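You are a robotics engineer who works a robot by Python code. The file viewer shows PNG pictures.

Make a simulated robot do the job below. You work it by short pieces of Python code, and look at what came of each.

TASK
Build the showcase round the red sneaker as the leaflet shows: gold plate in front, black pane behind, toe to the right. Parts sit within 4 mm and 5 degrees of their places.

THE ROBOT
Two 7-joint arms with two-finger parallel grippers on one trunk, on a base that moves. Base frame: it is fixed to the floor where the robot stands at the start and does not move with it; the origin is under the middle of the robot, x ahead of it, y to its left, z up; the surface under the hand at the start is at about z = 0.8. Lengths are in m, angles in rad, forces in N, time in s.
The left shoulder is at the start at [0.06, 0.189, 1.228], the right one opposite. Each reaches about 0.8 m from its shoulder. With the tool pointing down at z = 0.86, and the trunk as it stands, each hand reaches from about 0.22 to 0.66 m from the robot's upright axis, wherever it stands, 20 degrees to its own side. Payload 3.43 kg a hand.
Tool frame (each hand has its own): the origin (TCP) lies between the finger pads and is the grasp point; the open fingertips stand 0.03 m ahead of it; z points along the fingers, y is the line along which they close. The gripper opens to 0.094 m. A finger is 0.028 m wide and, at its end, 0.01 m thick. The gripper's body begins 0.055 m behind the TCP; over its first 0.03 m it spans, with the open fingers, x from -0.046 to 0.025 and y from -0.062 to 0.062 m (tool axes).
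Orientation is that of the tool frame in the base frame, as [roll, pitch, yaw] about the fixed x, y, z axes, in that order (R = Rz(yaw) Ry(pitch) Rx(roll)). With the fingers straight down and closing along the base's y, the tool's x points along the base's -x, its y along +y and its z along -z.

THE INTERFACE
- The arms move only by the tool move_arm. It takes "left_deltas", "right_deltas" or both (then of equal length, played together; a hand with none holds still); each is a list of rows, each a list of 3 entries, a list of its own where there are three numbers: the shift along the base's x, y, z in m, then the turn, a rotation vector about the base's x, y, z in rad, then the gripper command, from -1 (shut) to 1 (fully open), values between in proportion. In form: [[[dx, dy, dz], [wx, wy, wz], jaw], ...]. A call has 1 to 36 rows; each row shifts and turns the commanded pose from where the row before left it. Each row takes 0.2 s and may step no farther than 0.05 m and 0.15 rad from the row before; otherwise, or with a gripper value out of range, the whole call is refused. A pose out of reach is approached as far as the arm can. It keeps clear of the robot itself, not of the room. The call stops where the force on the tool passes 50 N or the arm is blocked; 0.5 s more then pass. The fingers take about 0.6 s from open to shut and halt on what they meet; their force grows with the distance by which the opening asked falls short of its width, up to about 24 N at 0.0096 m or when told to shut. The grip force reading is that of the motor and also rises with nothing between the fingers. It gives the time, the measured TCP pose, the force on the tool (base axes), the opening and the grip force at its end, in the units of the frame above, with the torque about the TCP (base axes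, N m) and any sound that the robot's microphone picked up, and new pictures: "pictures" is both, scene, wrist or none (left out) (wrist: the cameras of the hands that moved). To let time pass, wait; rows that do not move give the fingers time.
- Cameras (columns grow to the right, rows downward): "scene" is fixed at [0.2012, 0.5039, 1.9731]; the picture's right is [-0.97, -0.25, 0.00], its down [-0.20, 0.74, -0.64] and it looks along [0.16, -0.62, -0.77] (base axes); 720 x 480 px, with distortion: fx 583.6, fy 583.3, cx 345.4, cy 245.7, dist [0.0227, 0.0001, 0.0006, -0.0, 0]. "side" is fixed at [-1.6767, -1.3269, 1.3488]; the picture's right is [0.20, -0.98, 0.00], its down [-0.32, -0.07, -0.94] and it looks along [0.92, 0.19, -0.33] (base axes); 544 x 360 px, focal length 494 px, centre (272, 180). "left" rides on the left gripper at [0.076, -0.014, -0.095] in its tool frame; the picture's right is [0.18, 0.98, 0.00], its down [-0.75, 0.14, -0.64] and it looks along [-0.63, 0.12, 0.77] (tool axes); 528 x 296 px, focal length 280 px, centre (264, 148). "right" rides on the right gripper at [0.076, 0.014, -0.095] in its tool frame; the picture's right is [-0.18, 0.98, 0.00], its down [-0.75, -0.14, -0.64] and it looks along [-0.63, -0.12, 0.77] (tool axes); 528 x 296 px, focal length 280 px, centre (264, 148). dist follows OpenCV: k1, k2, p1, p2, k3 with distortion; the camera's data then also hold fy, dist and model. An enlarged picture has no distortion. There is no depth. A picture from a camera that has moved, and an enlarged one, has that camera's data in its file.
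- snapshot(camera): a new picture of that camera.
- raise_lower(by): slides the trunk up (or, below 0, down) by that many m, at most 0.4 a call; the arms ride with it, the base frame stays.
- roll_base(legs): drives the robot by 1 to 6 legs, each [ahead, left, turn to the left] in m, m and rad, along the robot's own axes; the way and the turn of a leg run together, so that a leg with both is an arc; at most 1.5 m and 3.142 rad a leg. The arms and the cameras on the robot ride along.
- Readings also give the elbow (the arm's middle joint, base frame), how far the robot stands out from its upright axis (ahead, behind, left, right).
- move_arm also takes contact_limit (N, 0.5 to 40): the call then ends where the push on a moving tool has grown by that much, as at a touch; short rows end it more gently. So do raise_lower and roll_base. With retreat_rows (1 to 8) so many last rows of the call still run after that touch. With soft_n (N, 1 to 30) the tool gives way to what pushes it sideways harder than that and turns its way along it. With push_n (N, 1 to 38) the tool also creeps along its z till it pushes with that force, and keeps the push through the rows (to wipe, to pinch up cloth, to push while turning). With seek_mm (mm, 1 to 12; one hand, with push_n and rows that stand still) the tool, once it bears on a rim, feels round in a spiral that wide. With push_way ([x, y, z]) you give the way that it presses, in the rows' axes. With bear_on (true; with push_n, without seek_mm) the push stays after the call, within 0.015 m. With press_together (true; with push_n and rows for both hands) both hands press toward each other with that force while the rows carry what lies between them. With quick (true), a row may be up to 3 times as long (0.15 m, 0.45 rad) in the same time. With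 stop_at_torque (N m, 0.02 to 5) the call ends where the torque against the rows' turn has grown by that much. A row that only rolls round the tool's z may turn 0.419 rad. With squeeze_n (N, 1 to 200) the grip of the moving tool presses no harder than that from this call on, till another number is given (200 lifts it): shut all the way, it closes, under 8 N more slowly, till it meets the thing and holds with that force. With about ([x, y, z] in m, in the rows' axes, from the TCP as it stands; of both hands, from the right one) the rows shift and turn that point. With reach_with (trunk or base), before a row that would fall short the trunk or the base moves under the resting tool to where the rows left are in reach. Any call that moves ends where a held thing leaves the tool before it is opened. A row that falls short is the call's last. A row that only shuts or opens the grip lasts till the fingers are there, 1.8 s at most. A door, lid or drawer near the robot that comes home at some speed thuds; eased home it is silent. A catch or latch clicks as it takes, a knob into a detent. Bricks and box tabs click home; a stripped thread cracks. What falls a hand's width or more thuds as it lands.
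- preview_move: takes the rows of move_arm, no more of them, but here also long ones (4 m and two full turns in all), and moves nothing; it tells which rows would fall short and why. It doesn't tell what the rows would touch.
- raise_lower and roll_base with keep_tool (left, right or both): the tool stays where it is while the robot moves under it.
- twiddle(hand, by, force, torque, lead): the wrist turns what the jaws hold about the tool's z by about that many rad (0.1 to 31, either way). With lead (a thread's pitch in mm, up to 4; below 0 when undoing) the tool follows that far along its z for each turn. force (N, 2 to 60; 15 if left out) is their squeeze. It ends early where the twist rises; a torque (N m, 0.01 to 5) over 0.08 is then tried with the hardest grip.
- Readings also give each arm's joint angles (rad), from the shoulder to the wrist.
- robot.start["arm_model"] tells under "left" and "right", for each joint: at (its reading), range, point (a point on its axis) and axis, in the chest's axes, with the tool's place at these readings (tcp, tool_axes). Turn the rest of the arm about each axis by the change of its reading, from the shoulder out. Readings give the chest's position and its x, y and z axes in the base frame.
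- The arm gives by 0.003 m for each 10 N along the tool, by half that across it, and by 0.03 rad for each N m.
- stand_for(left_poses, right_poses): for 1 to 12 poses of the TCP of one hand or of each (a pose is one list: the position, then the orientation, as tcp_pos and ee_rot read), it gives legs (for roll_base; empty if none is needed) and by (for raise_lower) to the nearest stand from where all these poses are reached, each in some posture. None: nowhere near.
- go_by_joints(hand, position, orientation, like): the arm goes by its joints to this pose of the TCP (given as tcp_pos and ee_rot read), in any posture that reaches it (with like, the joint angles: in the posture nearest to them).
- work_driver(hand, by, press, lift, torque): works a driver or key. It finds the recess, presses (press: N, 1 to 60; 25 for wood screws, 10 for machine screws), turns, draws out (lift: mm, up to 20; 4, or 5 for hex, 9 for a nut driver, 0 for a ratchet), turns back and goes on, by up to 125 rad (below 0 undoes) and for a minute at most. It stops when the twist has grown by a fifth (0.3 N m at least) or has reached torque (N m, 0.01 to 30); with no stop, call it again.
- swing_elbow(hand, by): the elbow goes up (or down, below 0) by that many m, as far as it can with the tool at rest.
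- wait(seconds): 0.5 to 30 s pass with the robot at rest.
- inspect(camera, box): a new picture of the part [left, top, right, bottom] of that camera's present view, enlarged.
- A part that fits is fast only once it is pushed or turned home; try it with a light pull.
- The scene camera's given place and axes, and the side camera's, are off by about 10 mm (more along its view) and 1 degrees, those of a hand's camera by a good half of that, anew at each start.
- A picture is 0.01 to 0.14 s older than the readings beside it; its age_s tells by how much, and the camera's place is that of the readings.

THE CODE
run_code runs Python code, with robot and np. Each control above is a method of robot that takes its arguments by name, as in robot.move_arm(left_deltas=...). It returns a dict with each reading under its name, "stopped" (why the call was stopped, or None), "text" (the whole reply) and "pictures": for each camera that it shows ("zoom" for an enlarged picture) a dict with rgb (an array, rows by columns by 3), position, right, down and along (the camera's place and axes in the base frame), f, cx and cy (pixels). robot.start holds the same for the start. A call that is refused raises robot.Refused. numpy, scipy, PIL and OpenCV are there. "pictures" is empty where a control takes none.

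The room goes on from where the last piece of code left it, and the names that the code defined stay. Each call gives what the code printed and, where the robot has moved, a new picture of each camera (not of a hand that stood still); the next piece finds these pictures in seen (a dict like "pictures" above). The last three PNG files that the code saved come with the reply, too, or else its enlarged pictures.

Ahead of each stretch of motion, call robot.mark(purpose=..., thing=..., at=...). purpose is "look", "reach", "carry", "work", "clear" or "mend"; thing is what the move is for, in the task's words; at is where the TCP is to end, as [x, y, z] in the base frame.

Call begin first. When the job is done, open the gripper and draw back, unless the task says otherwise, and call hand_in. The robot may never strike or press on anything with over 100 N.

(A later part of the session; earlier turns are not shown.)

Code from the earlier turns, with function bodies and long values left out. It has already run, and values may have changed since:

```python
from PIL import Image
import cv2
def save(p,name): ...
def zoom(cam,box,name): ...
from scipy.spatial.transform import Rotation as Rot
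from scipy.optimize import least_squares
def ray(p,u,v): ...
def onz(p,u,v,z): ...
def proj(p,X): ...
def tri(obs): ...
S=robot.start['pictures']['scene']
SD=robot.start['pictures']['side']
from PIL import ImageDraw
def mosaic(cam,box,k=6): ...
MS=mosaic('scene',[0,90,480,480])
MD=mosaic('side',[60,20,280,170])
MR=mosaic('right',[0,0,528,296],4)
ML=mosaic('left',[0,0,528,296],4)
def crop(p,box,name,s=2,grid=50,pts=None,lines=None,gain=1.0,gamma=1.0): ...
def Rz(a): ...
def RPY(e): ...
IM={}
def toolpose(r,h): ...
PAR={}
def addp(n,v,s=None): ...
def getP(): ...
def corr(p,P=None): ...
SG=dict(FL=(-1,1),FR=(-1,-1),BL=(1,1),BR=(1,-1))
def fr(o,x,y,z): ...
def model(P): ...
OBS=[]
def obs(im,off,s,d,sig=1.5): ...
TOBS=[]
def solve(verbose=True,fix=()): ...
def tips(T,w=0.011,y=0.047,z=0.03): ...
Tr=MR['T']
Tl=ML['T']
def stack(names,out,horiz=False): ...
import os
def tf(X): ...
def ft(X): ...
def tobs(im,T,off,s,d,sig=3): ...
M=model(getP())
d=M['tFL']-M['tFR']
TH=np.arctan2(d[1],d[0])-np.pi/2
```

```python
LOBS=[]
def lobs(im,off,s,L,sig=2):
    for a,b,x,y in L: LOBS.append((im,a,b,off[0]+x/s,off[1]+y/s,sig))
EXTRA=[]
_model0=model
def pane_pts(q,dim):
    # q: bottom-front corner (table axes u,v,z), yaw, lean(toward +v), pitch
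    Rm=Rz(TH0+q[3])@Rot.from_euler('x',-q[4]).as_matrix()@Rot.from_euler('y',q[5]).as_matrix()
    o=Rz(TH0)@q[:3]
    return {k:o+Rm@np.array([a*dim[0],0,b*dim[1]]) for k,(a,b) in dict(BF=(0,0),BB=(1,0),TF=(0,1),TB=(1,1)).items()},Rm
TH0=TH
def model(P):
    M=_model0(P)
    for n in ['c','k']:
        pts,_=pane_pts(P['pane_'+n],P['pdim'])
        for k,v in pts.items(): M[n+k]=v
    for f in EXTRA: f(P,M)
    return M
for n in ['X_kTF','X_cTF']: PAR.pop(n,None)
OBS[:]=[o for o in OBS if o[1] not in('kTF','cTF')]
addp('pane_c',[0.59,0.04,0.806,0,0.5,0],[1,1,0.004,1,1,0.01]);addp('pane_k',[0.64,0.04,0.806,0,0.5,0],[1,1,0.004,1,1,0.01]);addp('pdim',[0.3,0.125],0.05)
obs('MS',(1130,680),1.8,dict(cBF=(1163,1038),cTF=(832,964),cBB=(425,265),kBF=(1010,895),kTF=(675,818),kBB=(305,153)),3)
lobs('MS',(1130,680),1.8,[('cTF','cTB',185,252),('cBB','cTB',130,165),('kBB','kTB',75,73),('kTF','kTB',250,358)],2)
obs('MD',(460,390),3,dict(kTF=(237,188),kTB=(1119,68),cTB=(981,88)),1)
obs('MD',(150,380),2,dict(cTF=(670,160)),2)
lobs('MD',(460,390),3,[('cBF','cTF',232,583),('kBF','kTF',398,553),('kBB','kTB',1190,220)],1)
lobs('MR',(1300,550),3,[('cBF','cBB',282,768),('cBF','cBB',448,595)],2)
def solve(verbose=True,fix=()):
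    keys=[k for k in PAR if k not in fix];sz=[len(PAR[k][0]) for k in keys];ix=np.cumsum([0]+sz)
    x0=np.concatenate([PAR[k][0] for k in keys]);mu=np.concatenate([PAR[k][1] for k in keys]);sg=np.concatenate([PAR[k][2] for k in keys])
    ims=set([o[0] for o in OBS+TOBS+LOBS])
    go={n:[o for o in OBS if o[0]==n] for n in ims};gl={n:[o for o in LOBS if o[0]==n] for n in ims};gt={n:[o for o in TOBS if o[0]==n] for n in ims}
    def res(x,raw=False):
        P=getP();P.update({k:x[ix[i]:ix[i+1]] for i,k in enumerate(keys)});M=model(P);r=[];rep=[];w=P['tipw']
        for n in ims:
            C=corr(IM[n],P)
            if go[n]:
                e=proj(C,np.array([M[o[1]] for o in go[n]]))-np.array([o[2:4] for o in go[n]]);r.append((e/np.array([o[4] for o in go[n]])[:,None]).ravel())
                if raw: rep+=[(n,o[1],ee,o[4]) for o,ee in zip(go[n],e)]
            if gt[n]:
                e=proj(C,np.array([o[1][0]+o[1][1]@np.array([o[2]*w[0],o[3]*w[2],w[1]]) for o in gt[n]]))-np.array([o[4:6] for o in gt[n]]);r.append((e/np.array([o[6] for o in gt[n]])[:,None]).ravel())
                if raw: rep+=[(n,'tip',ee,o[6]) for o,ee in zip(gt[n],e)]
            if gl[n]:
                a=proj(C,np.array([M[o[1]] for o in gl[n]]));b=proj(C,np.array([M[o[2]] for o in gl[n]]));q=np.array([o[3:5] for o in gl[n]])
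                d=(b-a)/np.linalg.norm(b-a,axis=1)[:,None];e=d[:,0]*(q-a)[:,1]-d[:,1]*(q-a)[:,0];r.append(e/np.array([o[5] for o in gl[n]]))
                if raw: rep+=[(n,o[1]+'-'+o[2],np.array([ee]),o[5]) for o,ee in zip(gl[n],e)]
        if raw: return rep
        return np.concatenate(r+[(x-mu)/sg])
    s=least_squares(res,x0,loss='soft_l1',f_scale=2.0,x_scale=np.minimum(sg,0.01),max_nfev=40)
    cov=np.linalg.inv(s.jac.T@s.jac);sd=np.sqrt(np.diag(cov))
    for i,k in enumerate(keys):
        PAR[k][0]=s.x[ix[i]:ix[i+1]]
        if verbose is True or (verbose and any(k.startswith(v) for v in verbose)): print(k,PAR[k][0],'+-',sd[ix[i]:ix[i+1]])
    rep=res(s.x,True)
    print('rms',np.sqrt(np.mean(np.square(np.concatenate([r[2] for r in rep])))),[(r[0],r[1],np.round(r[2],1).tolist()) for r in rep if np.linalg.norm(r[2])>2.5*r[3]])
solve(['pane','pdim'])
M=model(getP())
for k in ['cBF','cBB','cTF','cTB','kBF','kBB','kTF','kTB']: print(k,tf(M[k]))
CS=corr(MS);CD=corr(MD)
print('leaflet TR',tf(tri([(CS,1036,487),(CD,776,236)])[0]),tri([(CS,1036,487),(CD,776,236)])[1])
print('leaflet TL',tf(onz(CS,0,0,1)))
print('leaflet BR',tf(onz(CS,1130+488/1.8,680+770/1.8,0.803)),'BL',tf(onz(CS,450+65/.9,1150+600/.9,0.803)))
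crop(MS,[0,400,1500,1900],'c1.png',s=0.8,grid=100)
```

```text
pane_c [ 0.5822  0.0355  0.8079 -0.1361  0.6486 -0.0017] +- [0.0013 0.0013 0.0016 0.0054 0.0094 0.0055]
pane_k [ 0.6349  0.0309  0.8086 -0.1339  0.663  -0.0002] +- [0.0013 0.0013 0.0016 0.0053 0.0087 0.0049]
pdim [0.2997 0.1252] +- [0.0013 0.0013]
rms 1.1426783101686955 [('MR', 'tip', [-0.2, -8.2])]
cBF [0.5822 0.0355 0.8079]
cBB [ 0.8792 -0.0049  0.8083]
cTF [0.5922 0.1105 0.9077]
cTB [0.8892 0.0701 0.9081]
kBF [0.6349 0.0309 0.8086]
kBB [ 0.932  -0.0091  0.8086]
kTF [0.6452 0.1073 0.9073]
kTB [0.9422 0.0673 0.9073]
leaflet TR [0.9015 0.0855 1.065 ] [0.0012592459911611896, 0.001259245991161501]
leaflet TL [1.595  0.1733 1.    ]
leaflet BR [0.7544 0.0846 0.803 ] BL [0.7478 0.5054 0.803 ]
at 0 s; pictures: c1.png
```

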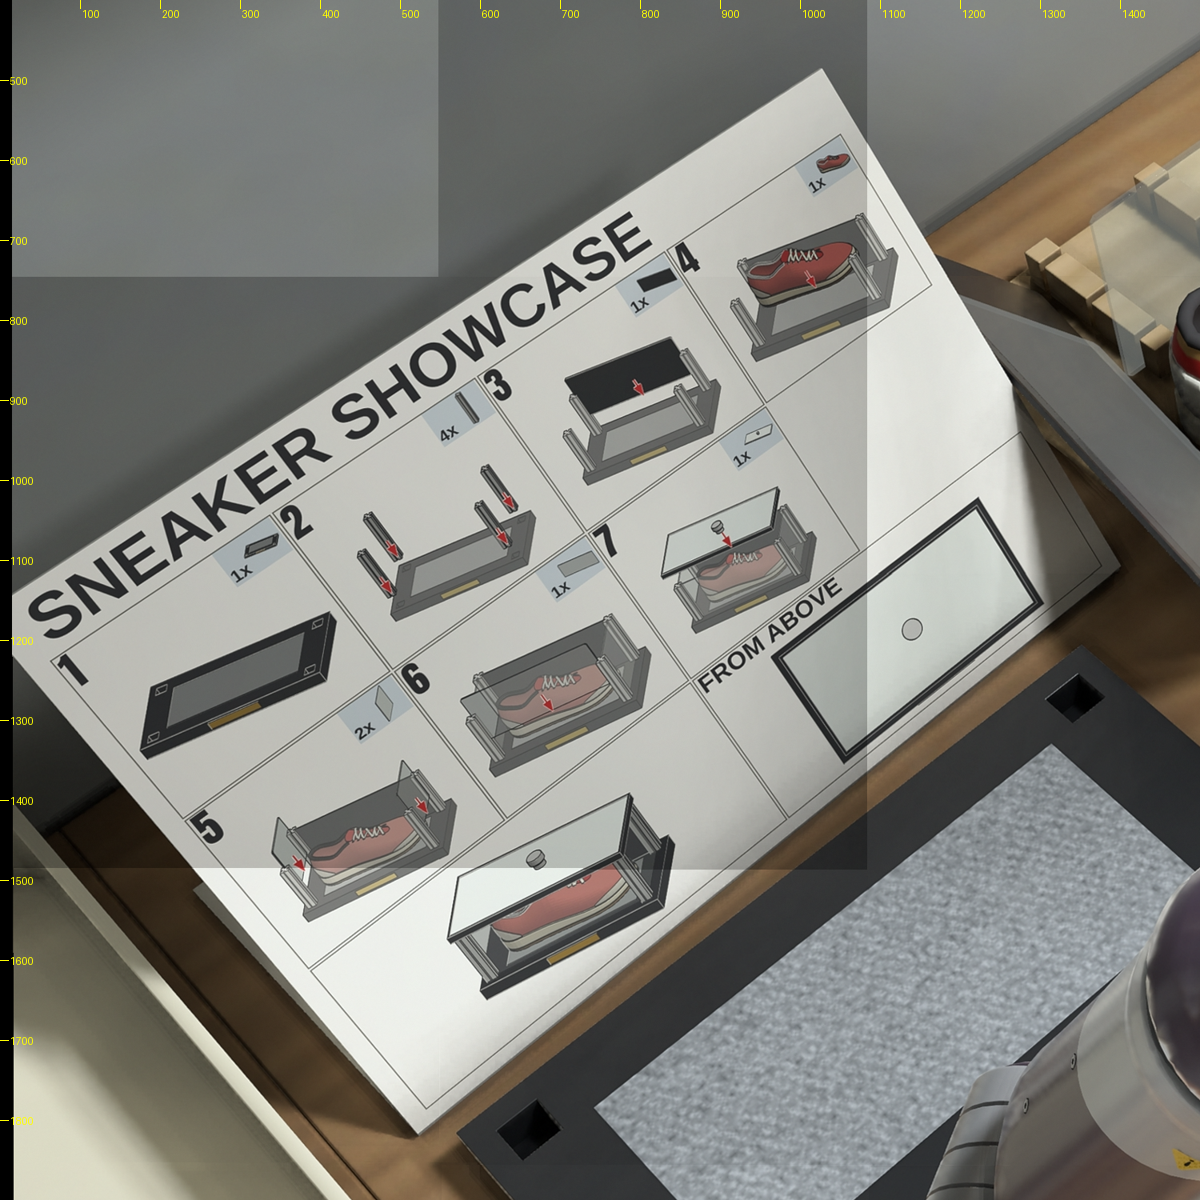

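```python
MB=mosaic('side',[0,180,300,360],4);IM['MB']=MB
CB=corr(MB)
L=[]
def box_lines(p,cs,z):
    q=proj(p,np.array([[c[0],c[1],z] for c in cs]));return [(q[i],q[(i+1)%len(cs)]) for i in range(len(cs))]
sq=[(0.23,0.23),(0.23,-0.23),(-0.23,-0.23),(-0.23,0.23)]
L+=box_lines(CB,sq,0.0)+box_lines(CB,sq,0.2)
tb=[ft([0.4765,-0.3868,0])[:2],ft([0.4765,0.5328,0])[:2],ft([1.02,0.5328,0])[:2],ft([1.02,-0.3868,0])[:2]]
L+=box_lines(CB,tb,0.0)
crop(MB,[0,0,1200,720],'c1.png',s=1.1,grid=100,lines=L)
# top-down views of the scene camera at table height
def ortho(p,z,ub,vb,name,res=0.002,gain=1.2):
    us=np.arange(ub[1],ub[0],-res);vs=np.arange(vb[1],vb[0],-res)
    V,U=np.meshgrid(vs,us);X=ft(np.stack([U.ravel(),V.ravel(),np.full(U.size,z)],1));q=proj(p,X).astype(np.float32)
    im=cv2.remap(np.asarray(p['rgb']).astype(np.uint8),q[:,0].reshape(U.shape)-0.5,q[:,1].reshape(U.shape)-0.5,cv2.INTER_LINEAR)
    im=Image.fromarray(np.clip(im*gain,0,255).astype(np.uint8));d=ImageDraw.Draw(im)
    st=0.1 if res>0.0006 else 0.02
    for u in np.arange(np.ceil(ub[0]/st)*st,ub[1],st): d.line([(0,(ub[1]-u)/res),(10,(ub[1]-u)/res)],fill=(255,255,0));d.text((12,(ub[1]-u)/res-5),'%.2f'%u,fill=(255,255,0))
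    for v in np.arange(np.ceil(vb[0]/st)*st,vb[1],st): d.line([((vb[1]-v)/res,0),((vb[1]-v)/res,10)],fill=(255,255,0));d.text(((vb[1]-v)/res-10,12),'%.2f'%v,fill=(255,255,0))
    im.save(name);return im
ortho(CS,0.806,[0.4,1.08],[-0.45,0.65],'c2.png',res=0.0009)
S2=dict(S);S2['cam']='scene'
ortho(corr(S2),0.0,[-0.8,1.0],[-1.4,0.6],'c3.png',res=0.002)
```

```text
at 0 s; pictures: c1.png, c2.png, c3.png
```

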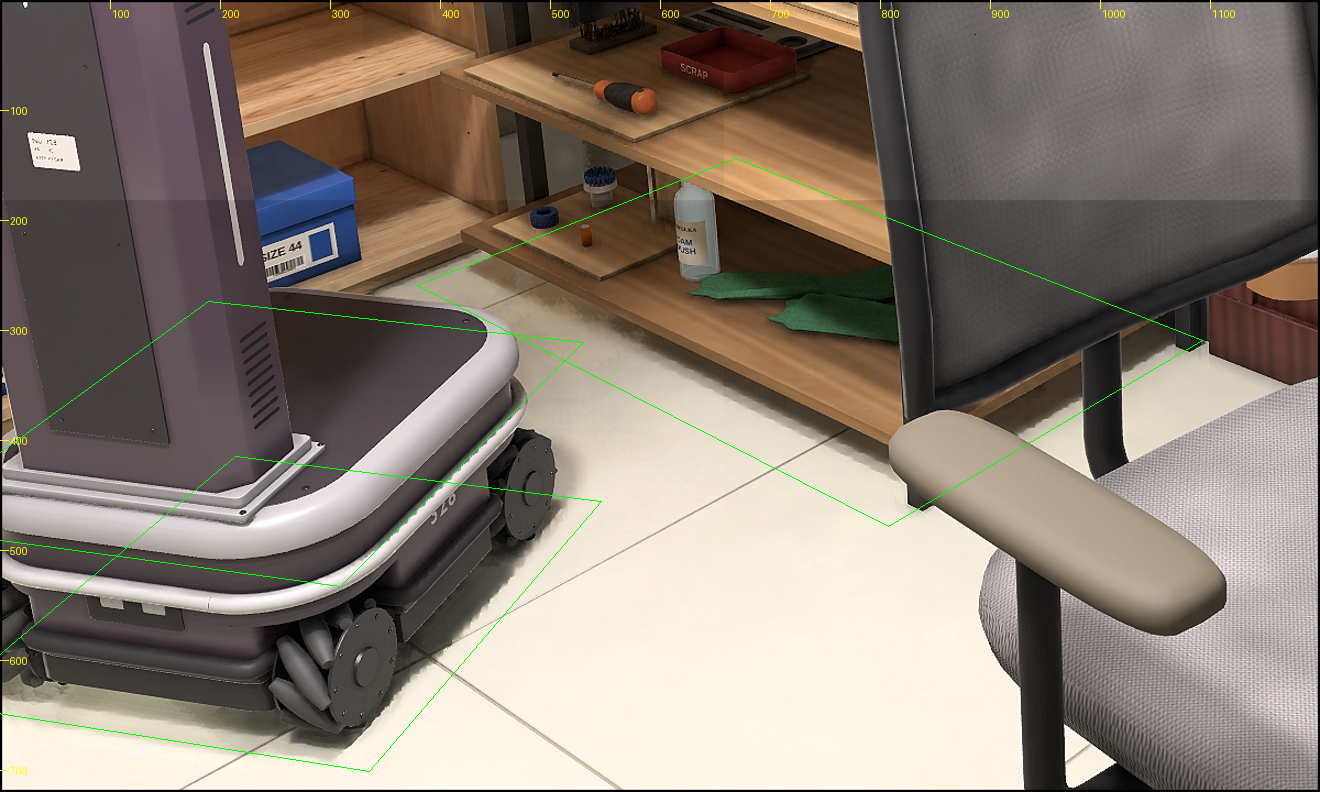

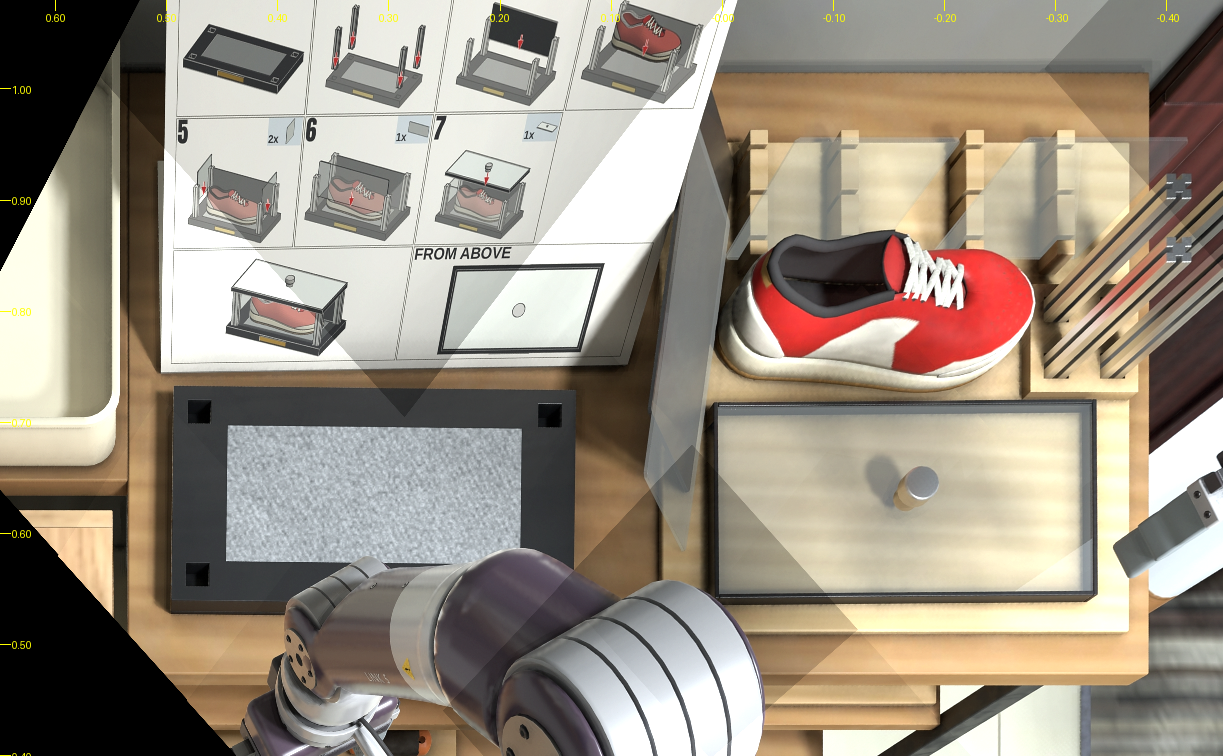

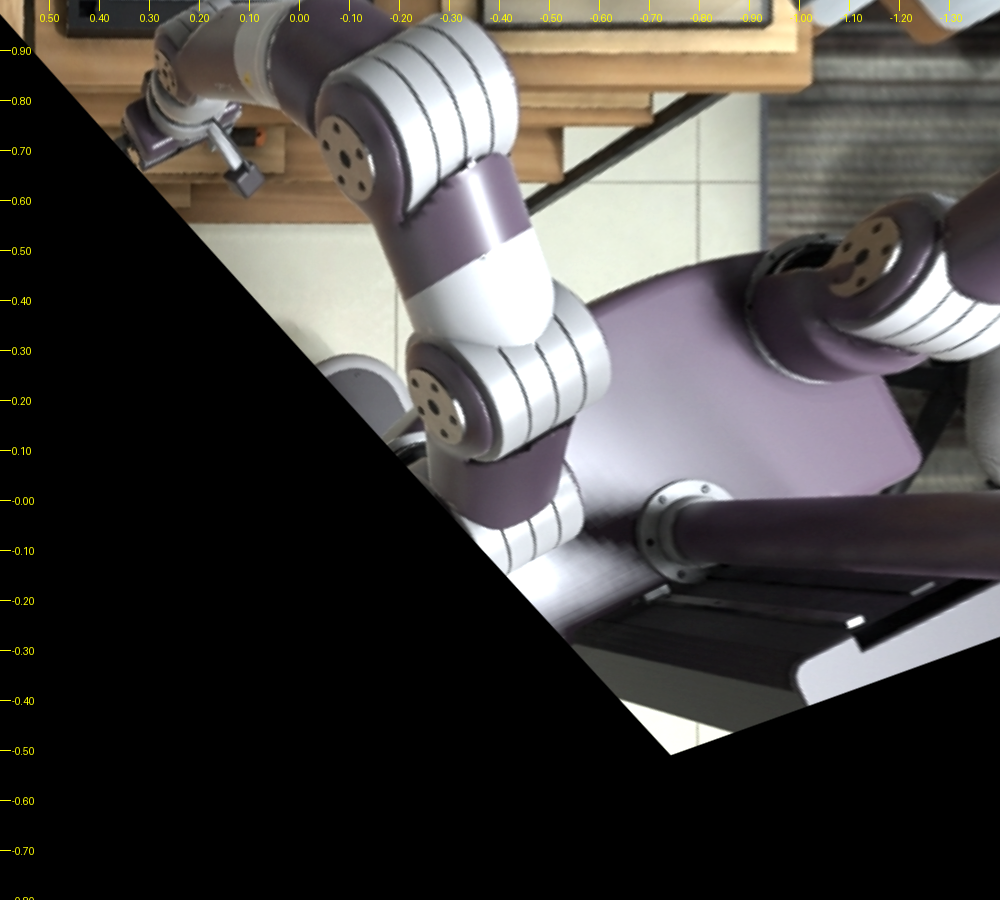

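```python
AM=robot.start['arm_model']
def fk(h,q,full=False):
    m=AM[h];Rm=np.eye(3);t=np.zeros(3);pts=[]
    for i in range(7):
        p=np.array(m['point'][i]);a=np.array(m['axis'][i]);a=a/np.linalg.norm(a)
        pts.append(Rm@p+t)
        Ri=Rot.from_rotvec(a*(q[i]-m['at'][i])).as_matrix()
        t=t+Rm@(p-Ri@p);Rm=Rm@Ri
    A=np.array(m['tool_axes']).T
    out=(Rm@np.array(m['tcp'])+t,Rm@A)
    return out+(np.array(pts),) if full else out
def ik(h,pos,Rt,st,q0=None,margin=0.03):
    # pos,Rt in table axes; st=(u,v,heading rel. table, chest z)
    Rc=Rz(st[2]);p=Rc.T@(np.array(pos)-[st[0],st[1],st[3]]);Rr=Rc.T@Rt
    rg=np.array(AM[h]['range']);lo=rg[:,0]+margin;hi=rg[:,1]-margin
    q0=np.clip(np.array(AM[h]['at'] if q0 is None else q0),lo+1e-3,hi-1e-3)
    def r(q):
        a,b=fk(h,q);return np.concatenate([a-p,0.2*Rot.from_matrix(b@Rr.T).as_rotvec(),1e-4*(q-q0)])
    s=least_squares(r,q0,bounds=(lo,hi),max_nfev=60);e=r(s.x)
    return s.x,np.linalg.norm(e[:3]),np.linalg.norm(e[3:6])/0.2
DOWN=np.diag([-1.,1,-1])
def Rv(ax,a): return Rot.from_rotvec(np.array(ax,float)/np.linalg.norm(ax)*a).as_matrix()
for z,cz in [(0.95,1.228),(0.95,1.32),(1.08,1.32),(1.08,1.41)]:
    for tilt in [0,5,15]:
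        out=[]
        for d in [0.52,0.54,0.56,0.58,0.60,0.62]:
            q,e,er=ik('right',[0.058+d,-0.188,z],Rv([0,1,0],-np.radians(tilt))@DOWN,(0,0,0,cz));out.append(round(e*1000+er*200,1))
        print(z,cz,tilt,out)
CS0=corr(S2)
for uv in [(0,100),(235,0),(0,113)]:
    o,d=ray(CS0,*uv);o=tf(o);d=tf(d);print(uv,[ (o+d*(u-o[0])/d[0]).round(3) for u in (0.75,0.8,0.85)])
SD2=dict(SD);SD2['cam']='side';CD0=corr(SD2)
for uv in [(252,10),(183,6)]:
    o,d=ray(CD0,*uv);o=tf(o);d=tf(d);print(uv,(o+d*(1.01-o[0])/d[0]).round(3))
def hb(T,lo,hi):
    c=[T[0]+T[1]@np.array([x,y,z]) for x in(lo[0],hi[0]) for y in(lo[1],hi[1]) for z in(lo[2],hi[2])]
    return [(c[i],c[j]) for i in range(8) for j in range(i) if bin(i^j).count('1')==1]
HB=[((-0.025,-0.05,-0.125),(0.025,0.05,-0.075)),((-0.046,-0.02,-0.135),(-0.025,0.02,-0.075)),((0.061,-0.001,-0.115),(0.095,0.029,-0.082)),((-0.014,0.048,-0.055),(0.014,0.066,0.003))]
Ls=[e for b in HB for e in hb(Tr,*b)]
crop(MS,[2250,100,2800,800],'a.png',s=1.2,grid=100,lines=[tuple(proj(CS,np.array(e))) for e in Ls])
crop(MD,[500,50,780,400],'b.png',s=2.4,grid=100,lines=[tuple(proj(CD,np.array(e))) for e in Ls])
stack(['a.png','b.png'],'c1.png',True);os.remove('a.png');os.remove('b.png')
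```

```text
0.95 1.228 0 [np.float64(0.0), np.float64(0.0), np.float64(4.3), np.float64(17.2), np.float64(30.8), np.float64(45.2)]
0.95 1.228 5 [np.float64(0.0), np.float64(0.0), np.float64(0.0), np.float64(0.0), np.float64(10.3), np.float64(24.9)]
0.95 1.228 15 [np.float64(0.0), np.float64(0.0), np.float64(0.0), np.float64(0.0), np.float64(0.0), np.float64(0.0)]
0.95 1.32 0 [np.float64(0.0), np.float64(0.0), np.float64(2.0), np.float64(17.4), np.float64(33.7), np.float64(51.0)]
0.95 1.32 5 [np.float64(0.0), np.float64(0.0), np.float64(0.0), np.float64(0.0), np.float64(14.5), np.float64(32.6)]
0.95 1.32 15 [np.float64(0.0), np.float64(0.0), np.float64(0.0), np.float64(0.0), np.float64(0.0), np.float64(0.0)]
1.08 1.32 0 [np.float64(0.0), np.float64(0.0), np.float64(9.7), np.float64(21.9), np.float64(34.7), np.float64(48.1)]
1.08 1.32 5 [np.float64(0.0), np.float64(0.0), np.float64(0.0), np.float64(1.1), np.float64(14.0), np.float64(27.6)]
1.08 1.32 15 [np.float64(0.0), np.float64(0.0), np.float64(0.0), np.float64(0.0), np.float64(0.0), np.float64(0.0)]
1.08 1.41 0 [np.float64(0.0), np.float64(0.0), np.float64(0.9), np.float64(15.0), np.float64(30.0), np.float64(45.9)]
1.08 1.41 5 [np.float64(0.0), np.float64(0.0), np.float64(0.0), np.float64(0.0), np.float64(10.0), np.float64(26.3)]
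1.08 1.41 15 [np.float64(0.0), np.float64(0.0), np.float64(0.0), np.float64(0.0), np.float64(0.0), np.float64(0.0)]
(0, 100) [array([0.75 , 0.366, 1.484]), array([0.8  , 0.355, 1.453]), array([0.85 , 0.344, 1.423])]
(235, 0) [array([ 0.75 , -0.05 ,  1.464]), array([ 0.8  , -0.087,  1.432]), array([ 0.85 , -0.124,  1.4  ])]
(0, 113) [array([0.75 , 0.374, 1.467]), array([0.8  , 0.364, 1.435]), array([0.85 , 0.353, 1.404])]
(252, 10) [ 1.01  -0.267  1.313]
(183, 6) [1.01  0.233 1.332]
at 0 s; pictures: c1.png
```

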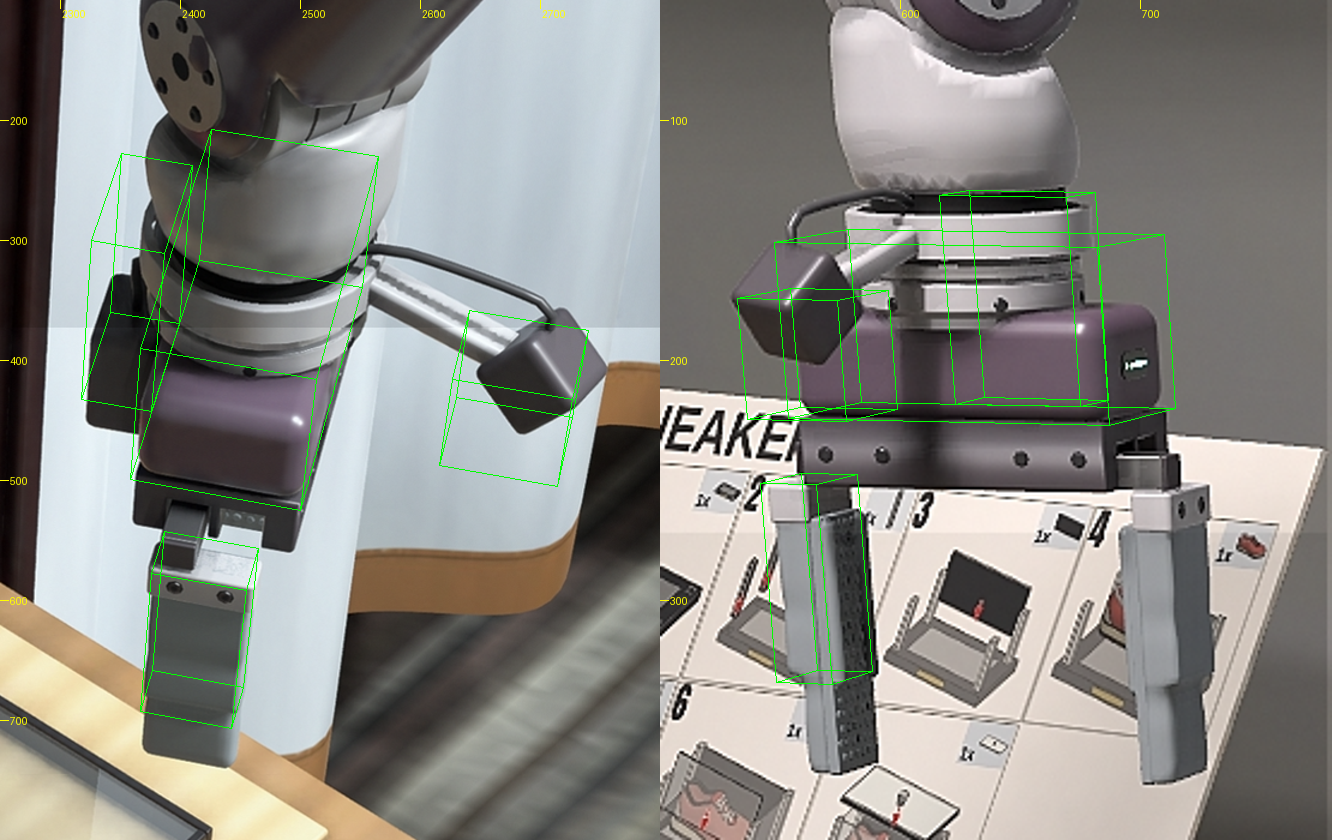

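```python
for n,a,b in [('chair1',(557,93),(283,118)),('chair2',(684,158),(196,135)),('chair1x',(557,93),(196,135)),('chair2x',(684,158),(283,118)),('sill',(297,104),(271,99))]:
    X,e=tri([(CS0,*a),(CD0,*b)]);print(n,tf(X),np.round(e,3))
for v in [20,100,180]:
    print('curtain edge',[ (tf(tri([(CS0,388,v),(CD0,285,w)])[0]).round(2),round(tri([(CS0,388,v),(CD0,285,w)])[1][0],3)) for w in (60,130,230)])
print('curtain hem',tf(onz(CS0,385,190,0.1)),tf(onz(CS0,450,188,0.1)),tf(onz(CS0,500,150,0.1)),tf(onz(CD0,285,240,0.1)),tf(onz(CD0,380,270,0.1)))
print('chair wheels?',tf(onz(CS0,590,265,0.08)),tf(onz(CS0,620,300,0.08)))
CL=corr(ML);print('shelf edge',tf(onz(CL,1080/1.2,250+750/1.2,0.8)),tf(onz(CL,1900,0,0.8)),tf(onz(CS,450+147/.9,1150+890/.9,0.8)))
crop(MS,[1890,250,2190,690],'c1.png',s=2.6,grid=20)
crop(MS,[1430,530,1990,1010],'c2.png',s=2.2,grid=50)
crop(CD,[700,440,1000,620],'c3.png',s=4,grid=20)
```

```text
chair1 [ 0.4516 -0.8961  0.9612] [0.001 0.001]
chair2 [ 0.0771 -0.8557  0.9673] [0.003 0.003]
chair1x [ 0.3233 -0.6984  0.9891] [0.117 0.117]
chair2x [ 0.1481 -1.0345  0.9511] [0.112 0.112]
sill [ 1.0038 -0.4003  0.9075] [0.015 0.015]
curtain edge [(array([ 0.85, -0.61,  1.13]), 0.022), (array([ 0.86, -0.68,  0.95]), 0.155), (array([ 0.84, -0.81,  0.7 ]), 0.348)]
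curtain edge [(array([ 0.81, -0.57,  1.04]), 0.081), (array([ 0.84, -0.63,  0.84]), 0.042), (array([ 0.85, -0.76,  0.55]), 0.227)]
curtain edge [(array([ 0.75, -0.5 ,  0.97]), 0.191), (array([ 0.8 , -0.57,  0.74]), 0.08), (array([ 0.83, -0.69,  0.4 ]), 0.091)]
curtain hem [ 1.0889 -0.962   0.1   ] [ 0.878  -1.1674  0.1   ] [ 0.8508 -1.537   0.1   ] [ 1.074  -0.4282  0.1   ] [ 1.1071 -0.9961  0.1   ]
chair wheels? [ 0.205  -1.2007  0.08  ] [ 0.0386 -1.1199  0.08  ]
shelf edge [0.6076 0.5343 0.8   ] [0.195  0.5387 0.8   ] [0.6234 0.5494 0.8   ]
at 0 s; pictures: c1.png, c2.png, c3.png
```

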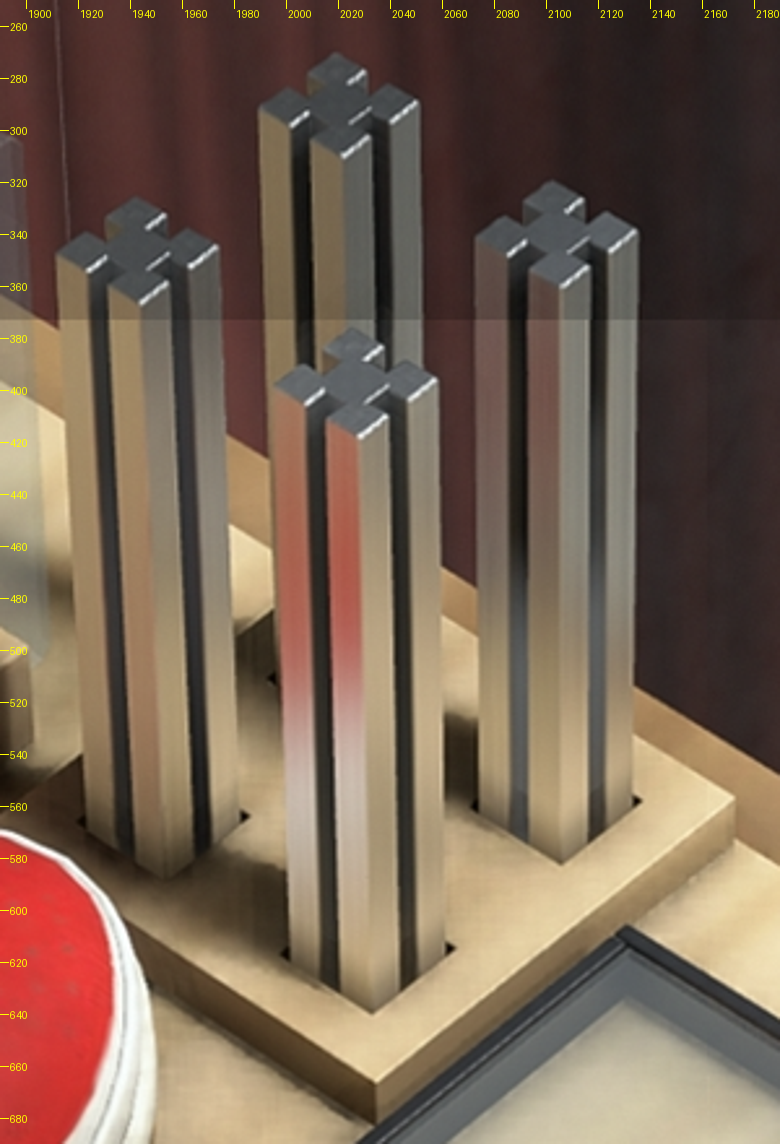

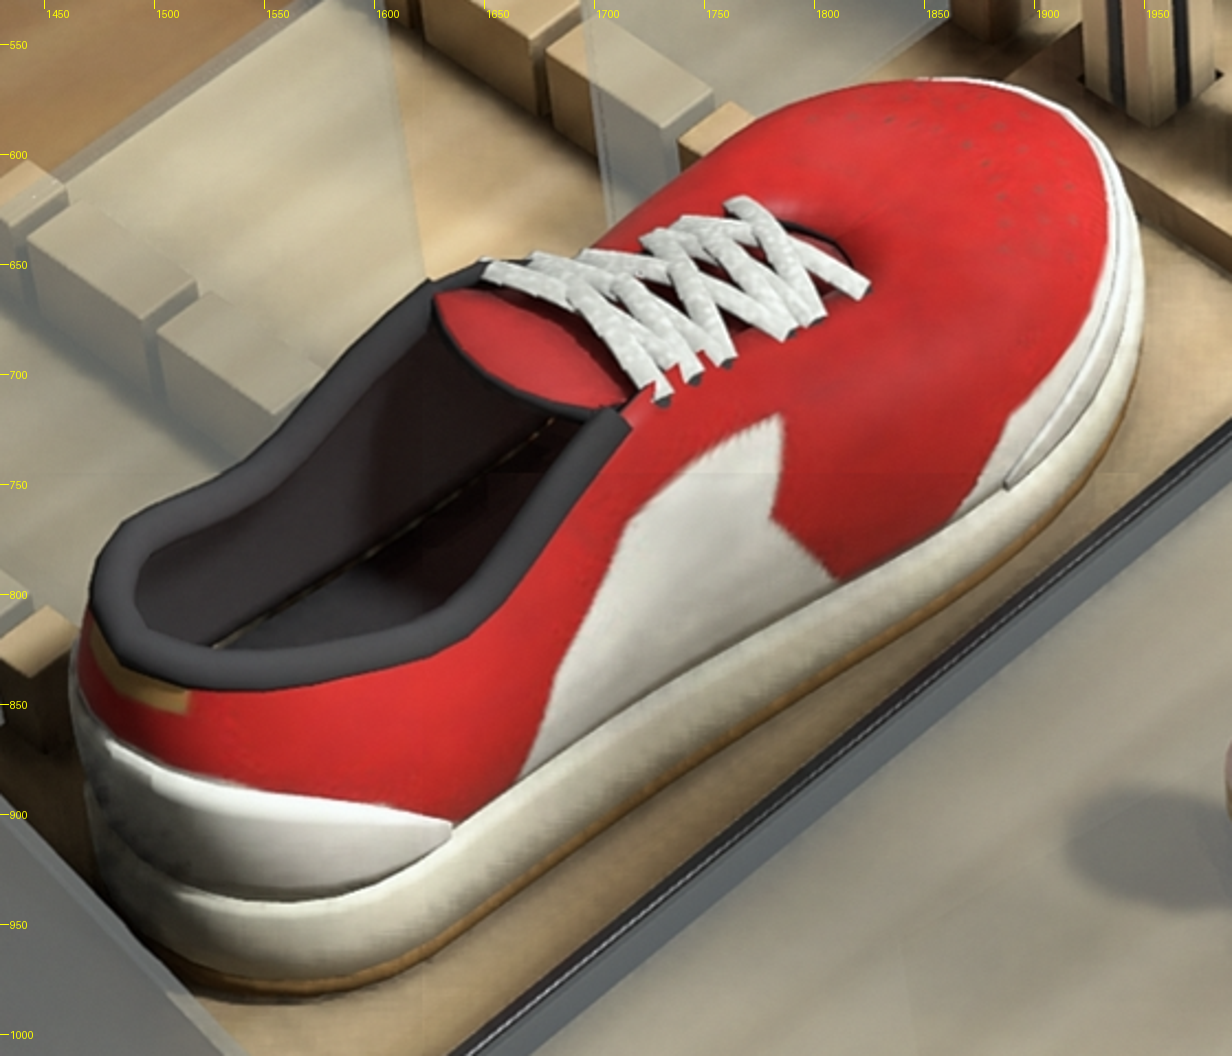

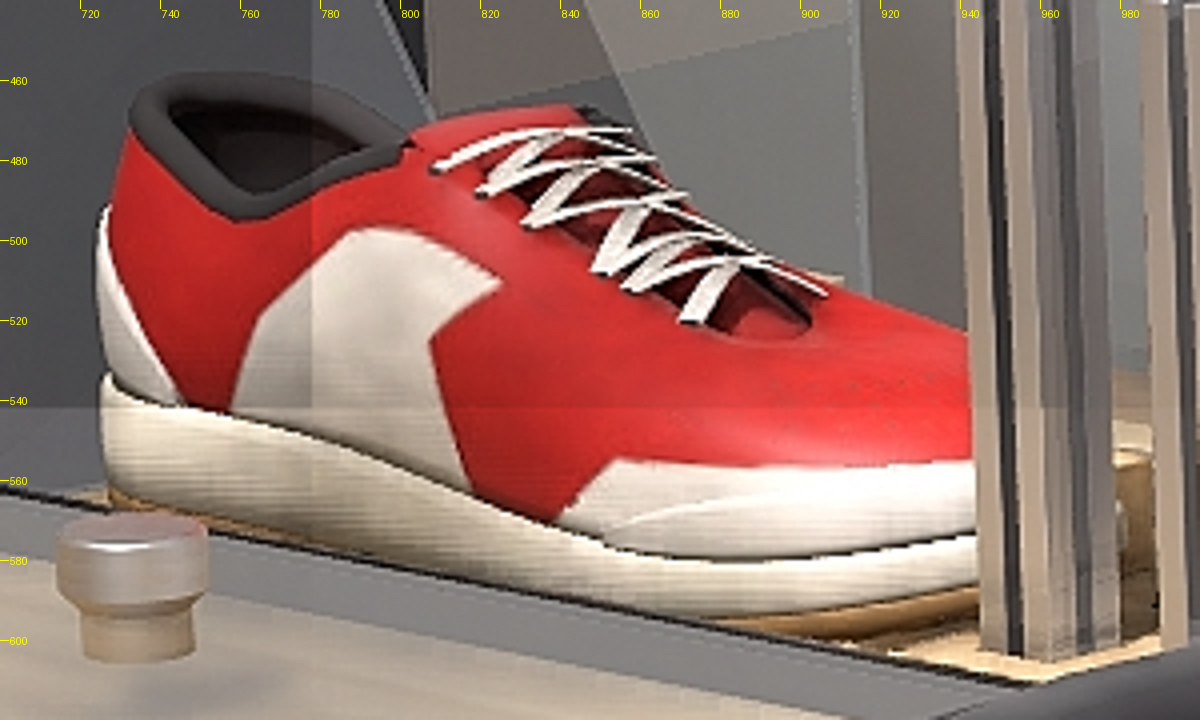

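```python
M=model(getP())
for k in SG: addp('post_'+k,[M['p'+k][0],M['p'+k][1],TH],[0.003,0.003,0.05])
addp('pw',[0.009,0.0025],0.003)
def ex_post(P,M):
    z=P['zt'][0]+P['hdim'][2];w=P['pw'][0];g=P['pw'][1]
    for k in SG:
        M['p'+k]=fr(P['post_'+k],0,0,z)
        for k2,(a,c) in SG.items():
            M['p'+k+k2]=fr(P['post_'+k],a*w,c*w,z)
            M['p'+k+k2+'a']=fr(P['post_'+k],a*w,c*g,z);M['p'+k+k2+'b']=fr(P['post_'+k],a*g,c*w,z)
EXTRA.append(ex_post)
OBS[:]=[o for o in OBS if not(o[0]=='MS' and o[1] in('pFL','pFR','pBL','pBR'))]
obs('MS',(1890,250),2.6,dict(pBLBR=(136,197),pBLFR=(219,247),pBLFL=(140,306),pBLBL=(56,255),pBRBR=(336,52),pBRFR=(420,100),pBRFL=(342,159),pBRBL=(258,108),pFRBR=(552,181),pFRFR=(638,231),pFRFL=(560,290),pFRBL=(475,238),pFLBR=(352,327),pFLFR=(438,379),pFLFL=(358,439),pFLBL=(273,386),pFLFLa=(389,416),pFLFRa=(408,402),pFLFLb=(326,418),pFLBLb=(306,406),pFRFLa=(590,267),pFRFRa=(608,253),pFRFLb=(528,270),pFRBLb=(507,258)),1.0)
solve(['post','pw','hdim','sock','base'])
M=model(getP())
for k in SG: print(k,tf(M['p'+k]),PAR['post_'+k][0][2]-TH,tf(M['s'+k]))
def chk(h,pos,Rt,st,q0=None):
    q,e,er=ik(h,pos,Rt,st,q0);print(h,np.round(pos,3),st,'err %.1fmm %.3f'%(e*1000,er),q.round(2));return q
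for v0 in(-0.16,-0.2):
  for cz in (1.228,1.33):
    for z in(0.94,1.02):
        chk('left',[0.743,-0.2915,z],DOWN,(0.24,v0,0,cz))
for st in [(0.24,0.2,0,1.33),(0.22,0.22,0,1.33)]:
    chk('left',[0.698,0.472,0.95],DOWN,st);chk('right',[0.553,0.473,0.95],DOWN,st);chk('right',[0.625,0.472,1.09],DOWN,st)
```

```text
base [ 0.7005  0.0001 -0.4819] +- [0.0017 0.0011 0.0024]
sock [0.0723 0.1554 0.01  ] +- [0.0003 0.0004 0.0001]
hdim [0.027  0.027  0.1536] +- [0.05   0.05   0.0014]
post_FL [ 0.53   -0.5964 -0.4716] +- [0.0009 0.0009 0.0152]
post_FR [ 0.5072 -0.6408 -0.4712] +- [0.0009 0.0009 0.0156]
post_BL [ 0.5744 -0.6188 -0.4676] +- [0.0009 0.001  0.0178]
post_BR [ 0.5518 -0.664  -0.4685] +- [0.001  0.001  0.0182]
pw [0.0098 0.0023] +- [0.0001 0.0002]
rms 1.0150015691442233 [('MR', 'tip', [-0.3, -8.3])]
FL [ 0.7428 -0.2912  0.9525] -0.0010189752189474488 [0.5538 0.4739 0.8247]
FR [ 0.7426 -0.3412  0.9525] -0.0005512951562180457 [0.5503 0.1632 0.8247]
BL [ 0.7926 -0.2911  0.9525] 0.0030646798946346032 [0.6984 0.4723 0.8247]
BR [ 0.7929 -0.3416  0.9525] 0.0021393491318223434 [0.6948 0.1616 0.8247]
left [ 0.743 -0.292  0.94 ] (0.24, -0.16, 0, 1.228) err 0.0mm 0.000 [-0.63  1.23  0.14  0.85  0.    0.93  0.63]
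left [ 0.743 -0.292  1.02 ] (0.24, -0.16, 0, 1.228) err 3.2mm 0.032 [-0.63  1.18 -0.21  1.21  0.    0.93  0.63]
left [ 0.743 -0.292  0.94 ] (0.24, -0.16, 0, 1.33) err 0.0mm 0.000 [-0.63  1.66 -0.14  0.75  0.    0.88  0.63]
left [ 0.743 -0.292  1.02 ] (0.24, -0.16, 0, 1.33) err 0.0mm 0.000 [-0.63  1.28  0.14  0.81  0.    0.91  0.63]
left [ 0.743 -0.292  0.94 ] (0.24, -0.2, 0, 1.228) err 0.0mm 0.000 [-0.56  1.11  0.22  0.99  0.    0.82  0.56]
left [ 0.743 -0.292  1.02 ] (0.24, -0.2, 0, 1.228) err 0.0mm 0.000 [-0.56  1.03  0.01  1.18  0.    0.92  0.56]
left [ 0.743 -0.292  0.94 ] (0.24, -0.2, 0, 1.33) err 0.0mm 0.000 [-0.56  1.46  0.07  0.87  0.    0.74  0.56]
left [ 0.743 -0.292  1.02 ] (0.24, -0.2, 0, 1.33) err 0.0mm 0.000 [-0.56  1.17  0.2   0.97  0.    0.8   0.56]
left [0.698 0.472 0.95 ] (0.24, 0.2, 0, 1.33) err 0.0mm 0.000 [ 0.2   1.02  0.41  1.43 -0.    0.29 -0.2 ]
right [0.553 0.473 0.95 ] (0.24, 0.2, 0, 1.33) err 0.0mm 0.000 [-1.07  1.44  0.05  0.92  0.    0.74  1.06]
right [0.625 0.472 1.09 ] (0.24, 0.2, 0, 1.33) err 4.2mm 0.041 [-0.95  1.3  -0.21  1.09  0.    0.93  0.95]
left [0.698 0.472 0.95 ] (0.22, 0.22, 0, 1.33) err 0.0mm 0.000 [ 0.15  1.05  0.38  1.36 -0.    0.35 -0.15]
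right [0.553 0.473 0.95 ] (0.22, 0.22, 0, 1.33) err 0.0mm 0.000 [-1.01  1.42  0.04  0.98  0.    0.7   1.01]
right [0.625 0.472 1.09 ] (0.22, 0.22, 0, 1.33) err 3.4mm 0.033 [-0.9   1.29 -0.21  1.11  0.    0.93  0.9 ]
at 0 s; pictures: none, as the robot has not moved
```

```python
from scipy.spatial.transform import Slerp
R=robot.start;LOG=[]
RT=Rz(TH)
def pose(h,r=None):
    p,Rm=toolpose(r or R,h);return RT.T@p,RT.T@Rm
def station(r=None):
    r=r or R;c=tf(np.array(r['chest position']));ax=np.array(r['chest axes'])[0];return (c[0],c[1],np.arctan2(ax[1],ax[0])-TH,c[2])
def show(r,hs=('left','right')):
    print('t',r['time_s'],'stopped',r['stopped'],'st',np.round(station(r),4))
    for h in hs:
        p,Rm=pose(h,r);print(' ',h,p,'rot',Rot.from_matrix(Rm@DOWN.T).as_rotvec(),'F',tf(r[h+'_contact_force']).round(1),'T',tf(r[h+'_torque']).round(2),'w',r[h+'_width'],'g',r[h+'_grasp_force'])
    ex=[l for l in r['text'].split('\n') if not any(l.startswith(k) for k in('time_s','left_','right_','trunk travel','robot x','stands out','chest'))]
    if ex: print('  ',ex)
def upd(r,hs=('left','right')):
    global R
    R=r;LOG.append(r);show(r,hs);return r
def drive(u,v,hd=0.0,**kw):
    s=station();d=Rz(-s[2])@np.array([u-s[0],v-s[1],0]);t=hd-s[2]
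    if abs(t)>1e-4:
        V=np.array([[np.sin(t)/t,-(1-np.cos(t))/t],[(1-np.cos(t))/t,np.sin(t)/t]]);a=np.linalg.solve(V,d[:2])
    else: a=d[:2]
    print('leg',a,t)
    return upd(robot.roll_base(legs=[[float(a[0]),float(a[1]),float(t)]],**kw))
def J(w): return float(np.clip(2*w/0.094-1,-1,1))
def mark(purpose,thing,at): robot.mark(purpose=purpose,thing=thing,at=[float(x) for x in ft(at)])
show(R)
mark('reach','posts',[0.70,0.01,1.085])
upd(robot.raise_lower(by=0.10))
drive(0.228,-0.2)
```

```text
t 0.0 stopped None st [0.0012 0.0001 0.4706 1.2274]
  left [0.3289 0.4027 0.9849] rot [-0.0011  0.0018  0.47  ] F [ 0.5 -1.2 -0.3] T [-0.    0.03 -0.02] w 0.0937 g 0.1
  right [ 0.484  -0.2401  1.0543] rot [0.0013 0.0014 0.4712] F [ 0.5  0.  -0.3] T [-0.02  0.02  0.03] w 0.0939 g 0.1
t 1.7 stopped None st [0.0017 0.0005 0.4706 1.3246]
  left [0.3288 0.4013 1.0849] rot [-0.0004  0.0041  0.47  ] F [0.4 0.3 0.6] T [-0.    0.02  0.01] w 0.0937 g 0.1
  right [ 0.4828 -0.2399  1.1559] rot [0.0028 0.0038 0.4712] F [-0.3  1.   0.2] T [ 0.    0.01 -0.03] w 0.0939 g 0.0
leg [ 0.175  -0.2501] -0.4706294940482578
t 4.3 stopped None st [ 0.2274 -0.2034 -0.0034  1.3252]
  left [0.7013 0.0055 1.0845] rot [ 0.0016  0.003  -0.004 ] F [0.1 0.2 0. ] T [ 0.02 -0.04  0.  ] w 0.0937 g 0.0
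  right [ 0.5458 -0.6376  1.1549] rot [ 0.0016  0.003  -0.004 ] F [ 0.6 -1.   0.2] T [ 0.01 -0.    0.04] w 0.0939 g 0.1
at 4 s; pictures: scene, right, left, side
```

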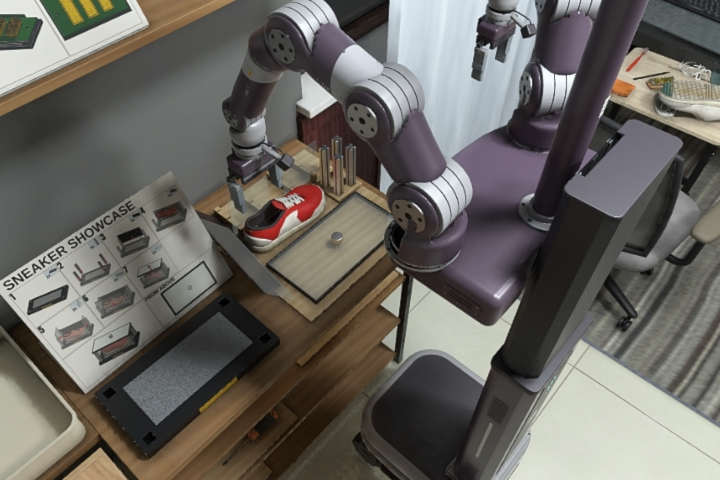

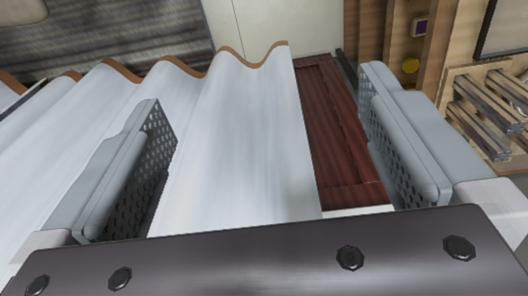

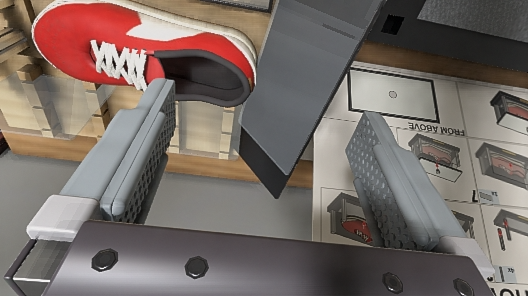

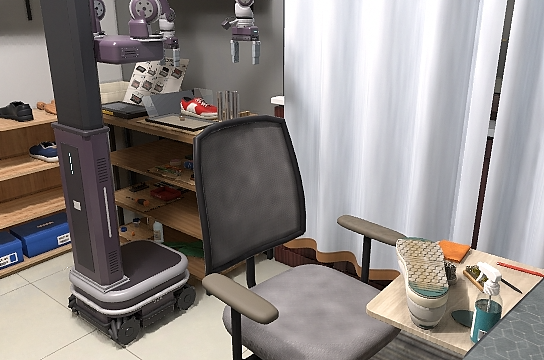

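```python
def shot(name,cam,box=None,k=None):
    if cam in('left','right'):
        p=mosaic(cam,box or [0,0,528,230],k or 4);p['T']=toolpose(R,cam)
    else: p=mosaic(cam,box,k or 6)
    p['R']=R;IM[name]=p;return p
L1=shot('L1','left');R1=shot('R1','right',[340,0,528,230])
S1=shot('S1','scene',[80,140,310,470])
crop(L1,[0,0,2112,920],'c1.png',s=0.65,grid=100)
crop(S1,[50,880,1250,1950],'c2.png',s=1.05,grid=100)
crop(R1,[350,0,752,800],'c3.png',s=1.4,grid=100)
```

```text
at 4 s; pictures: c1.png, c2.png, c3.png
```

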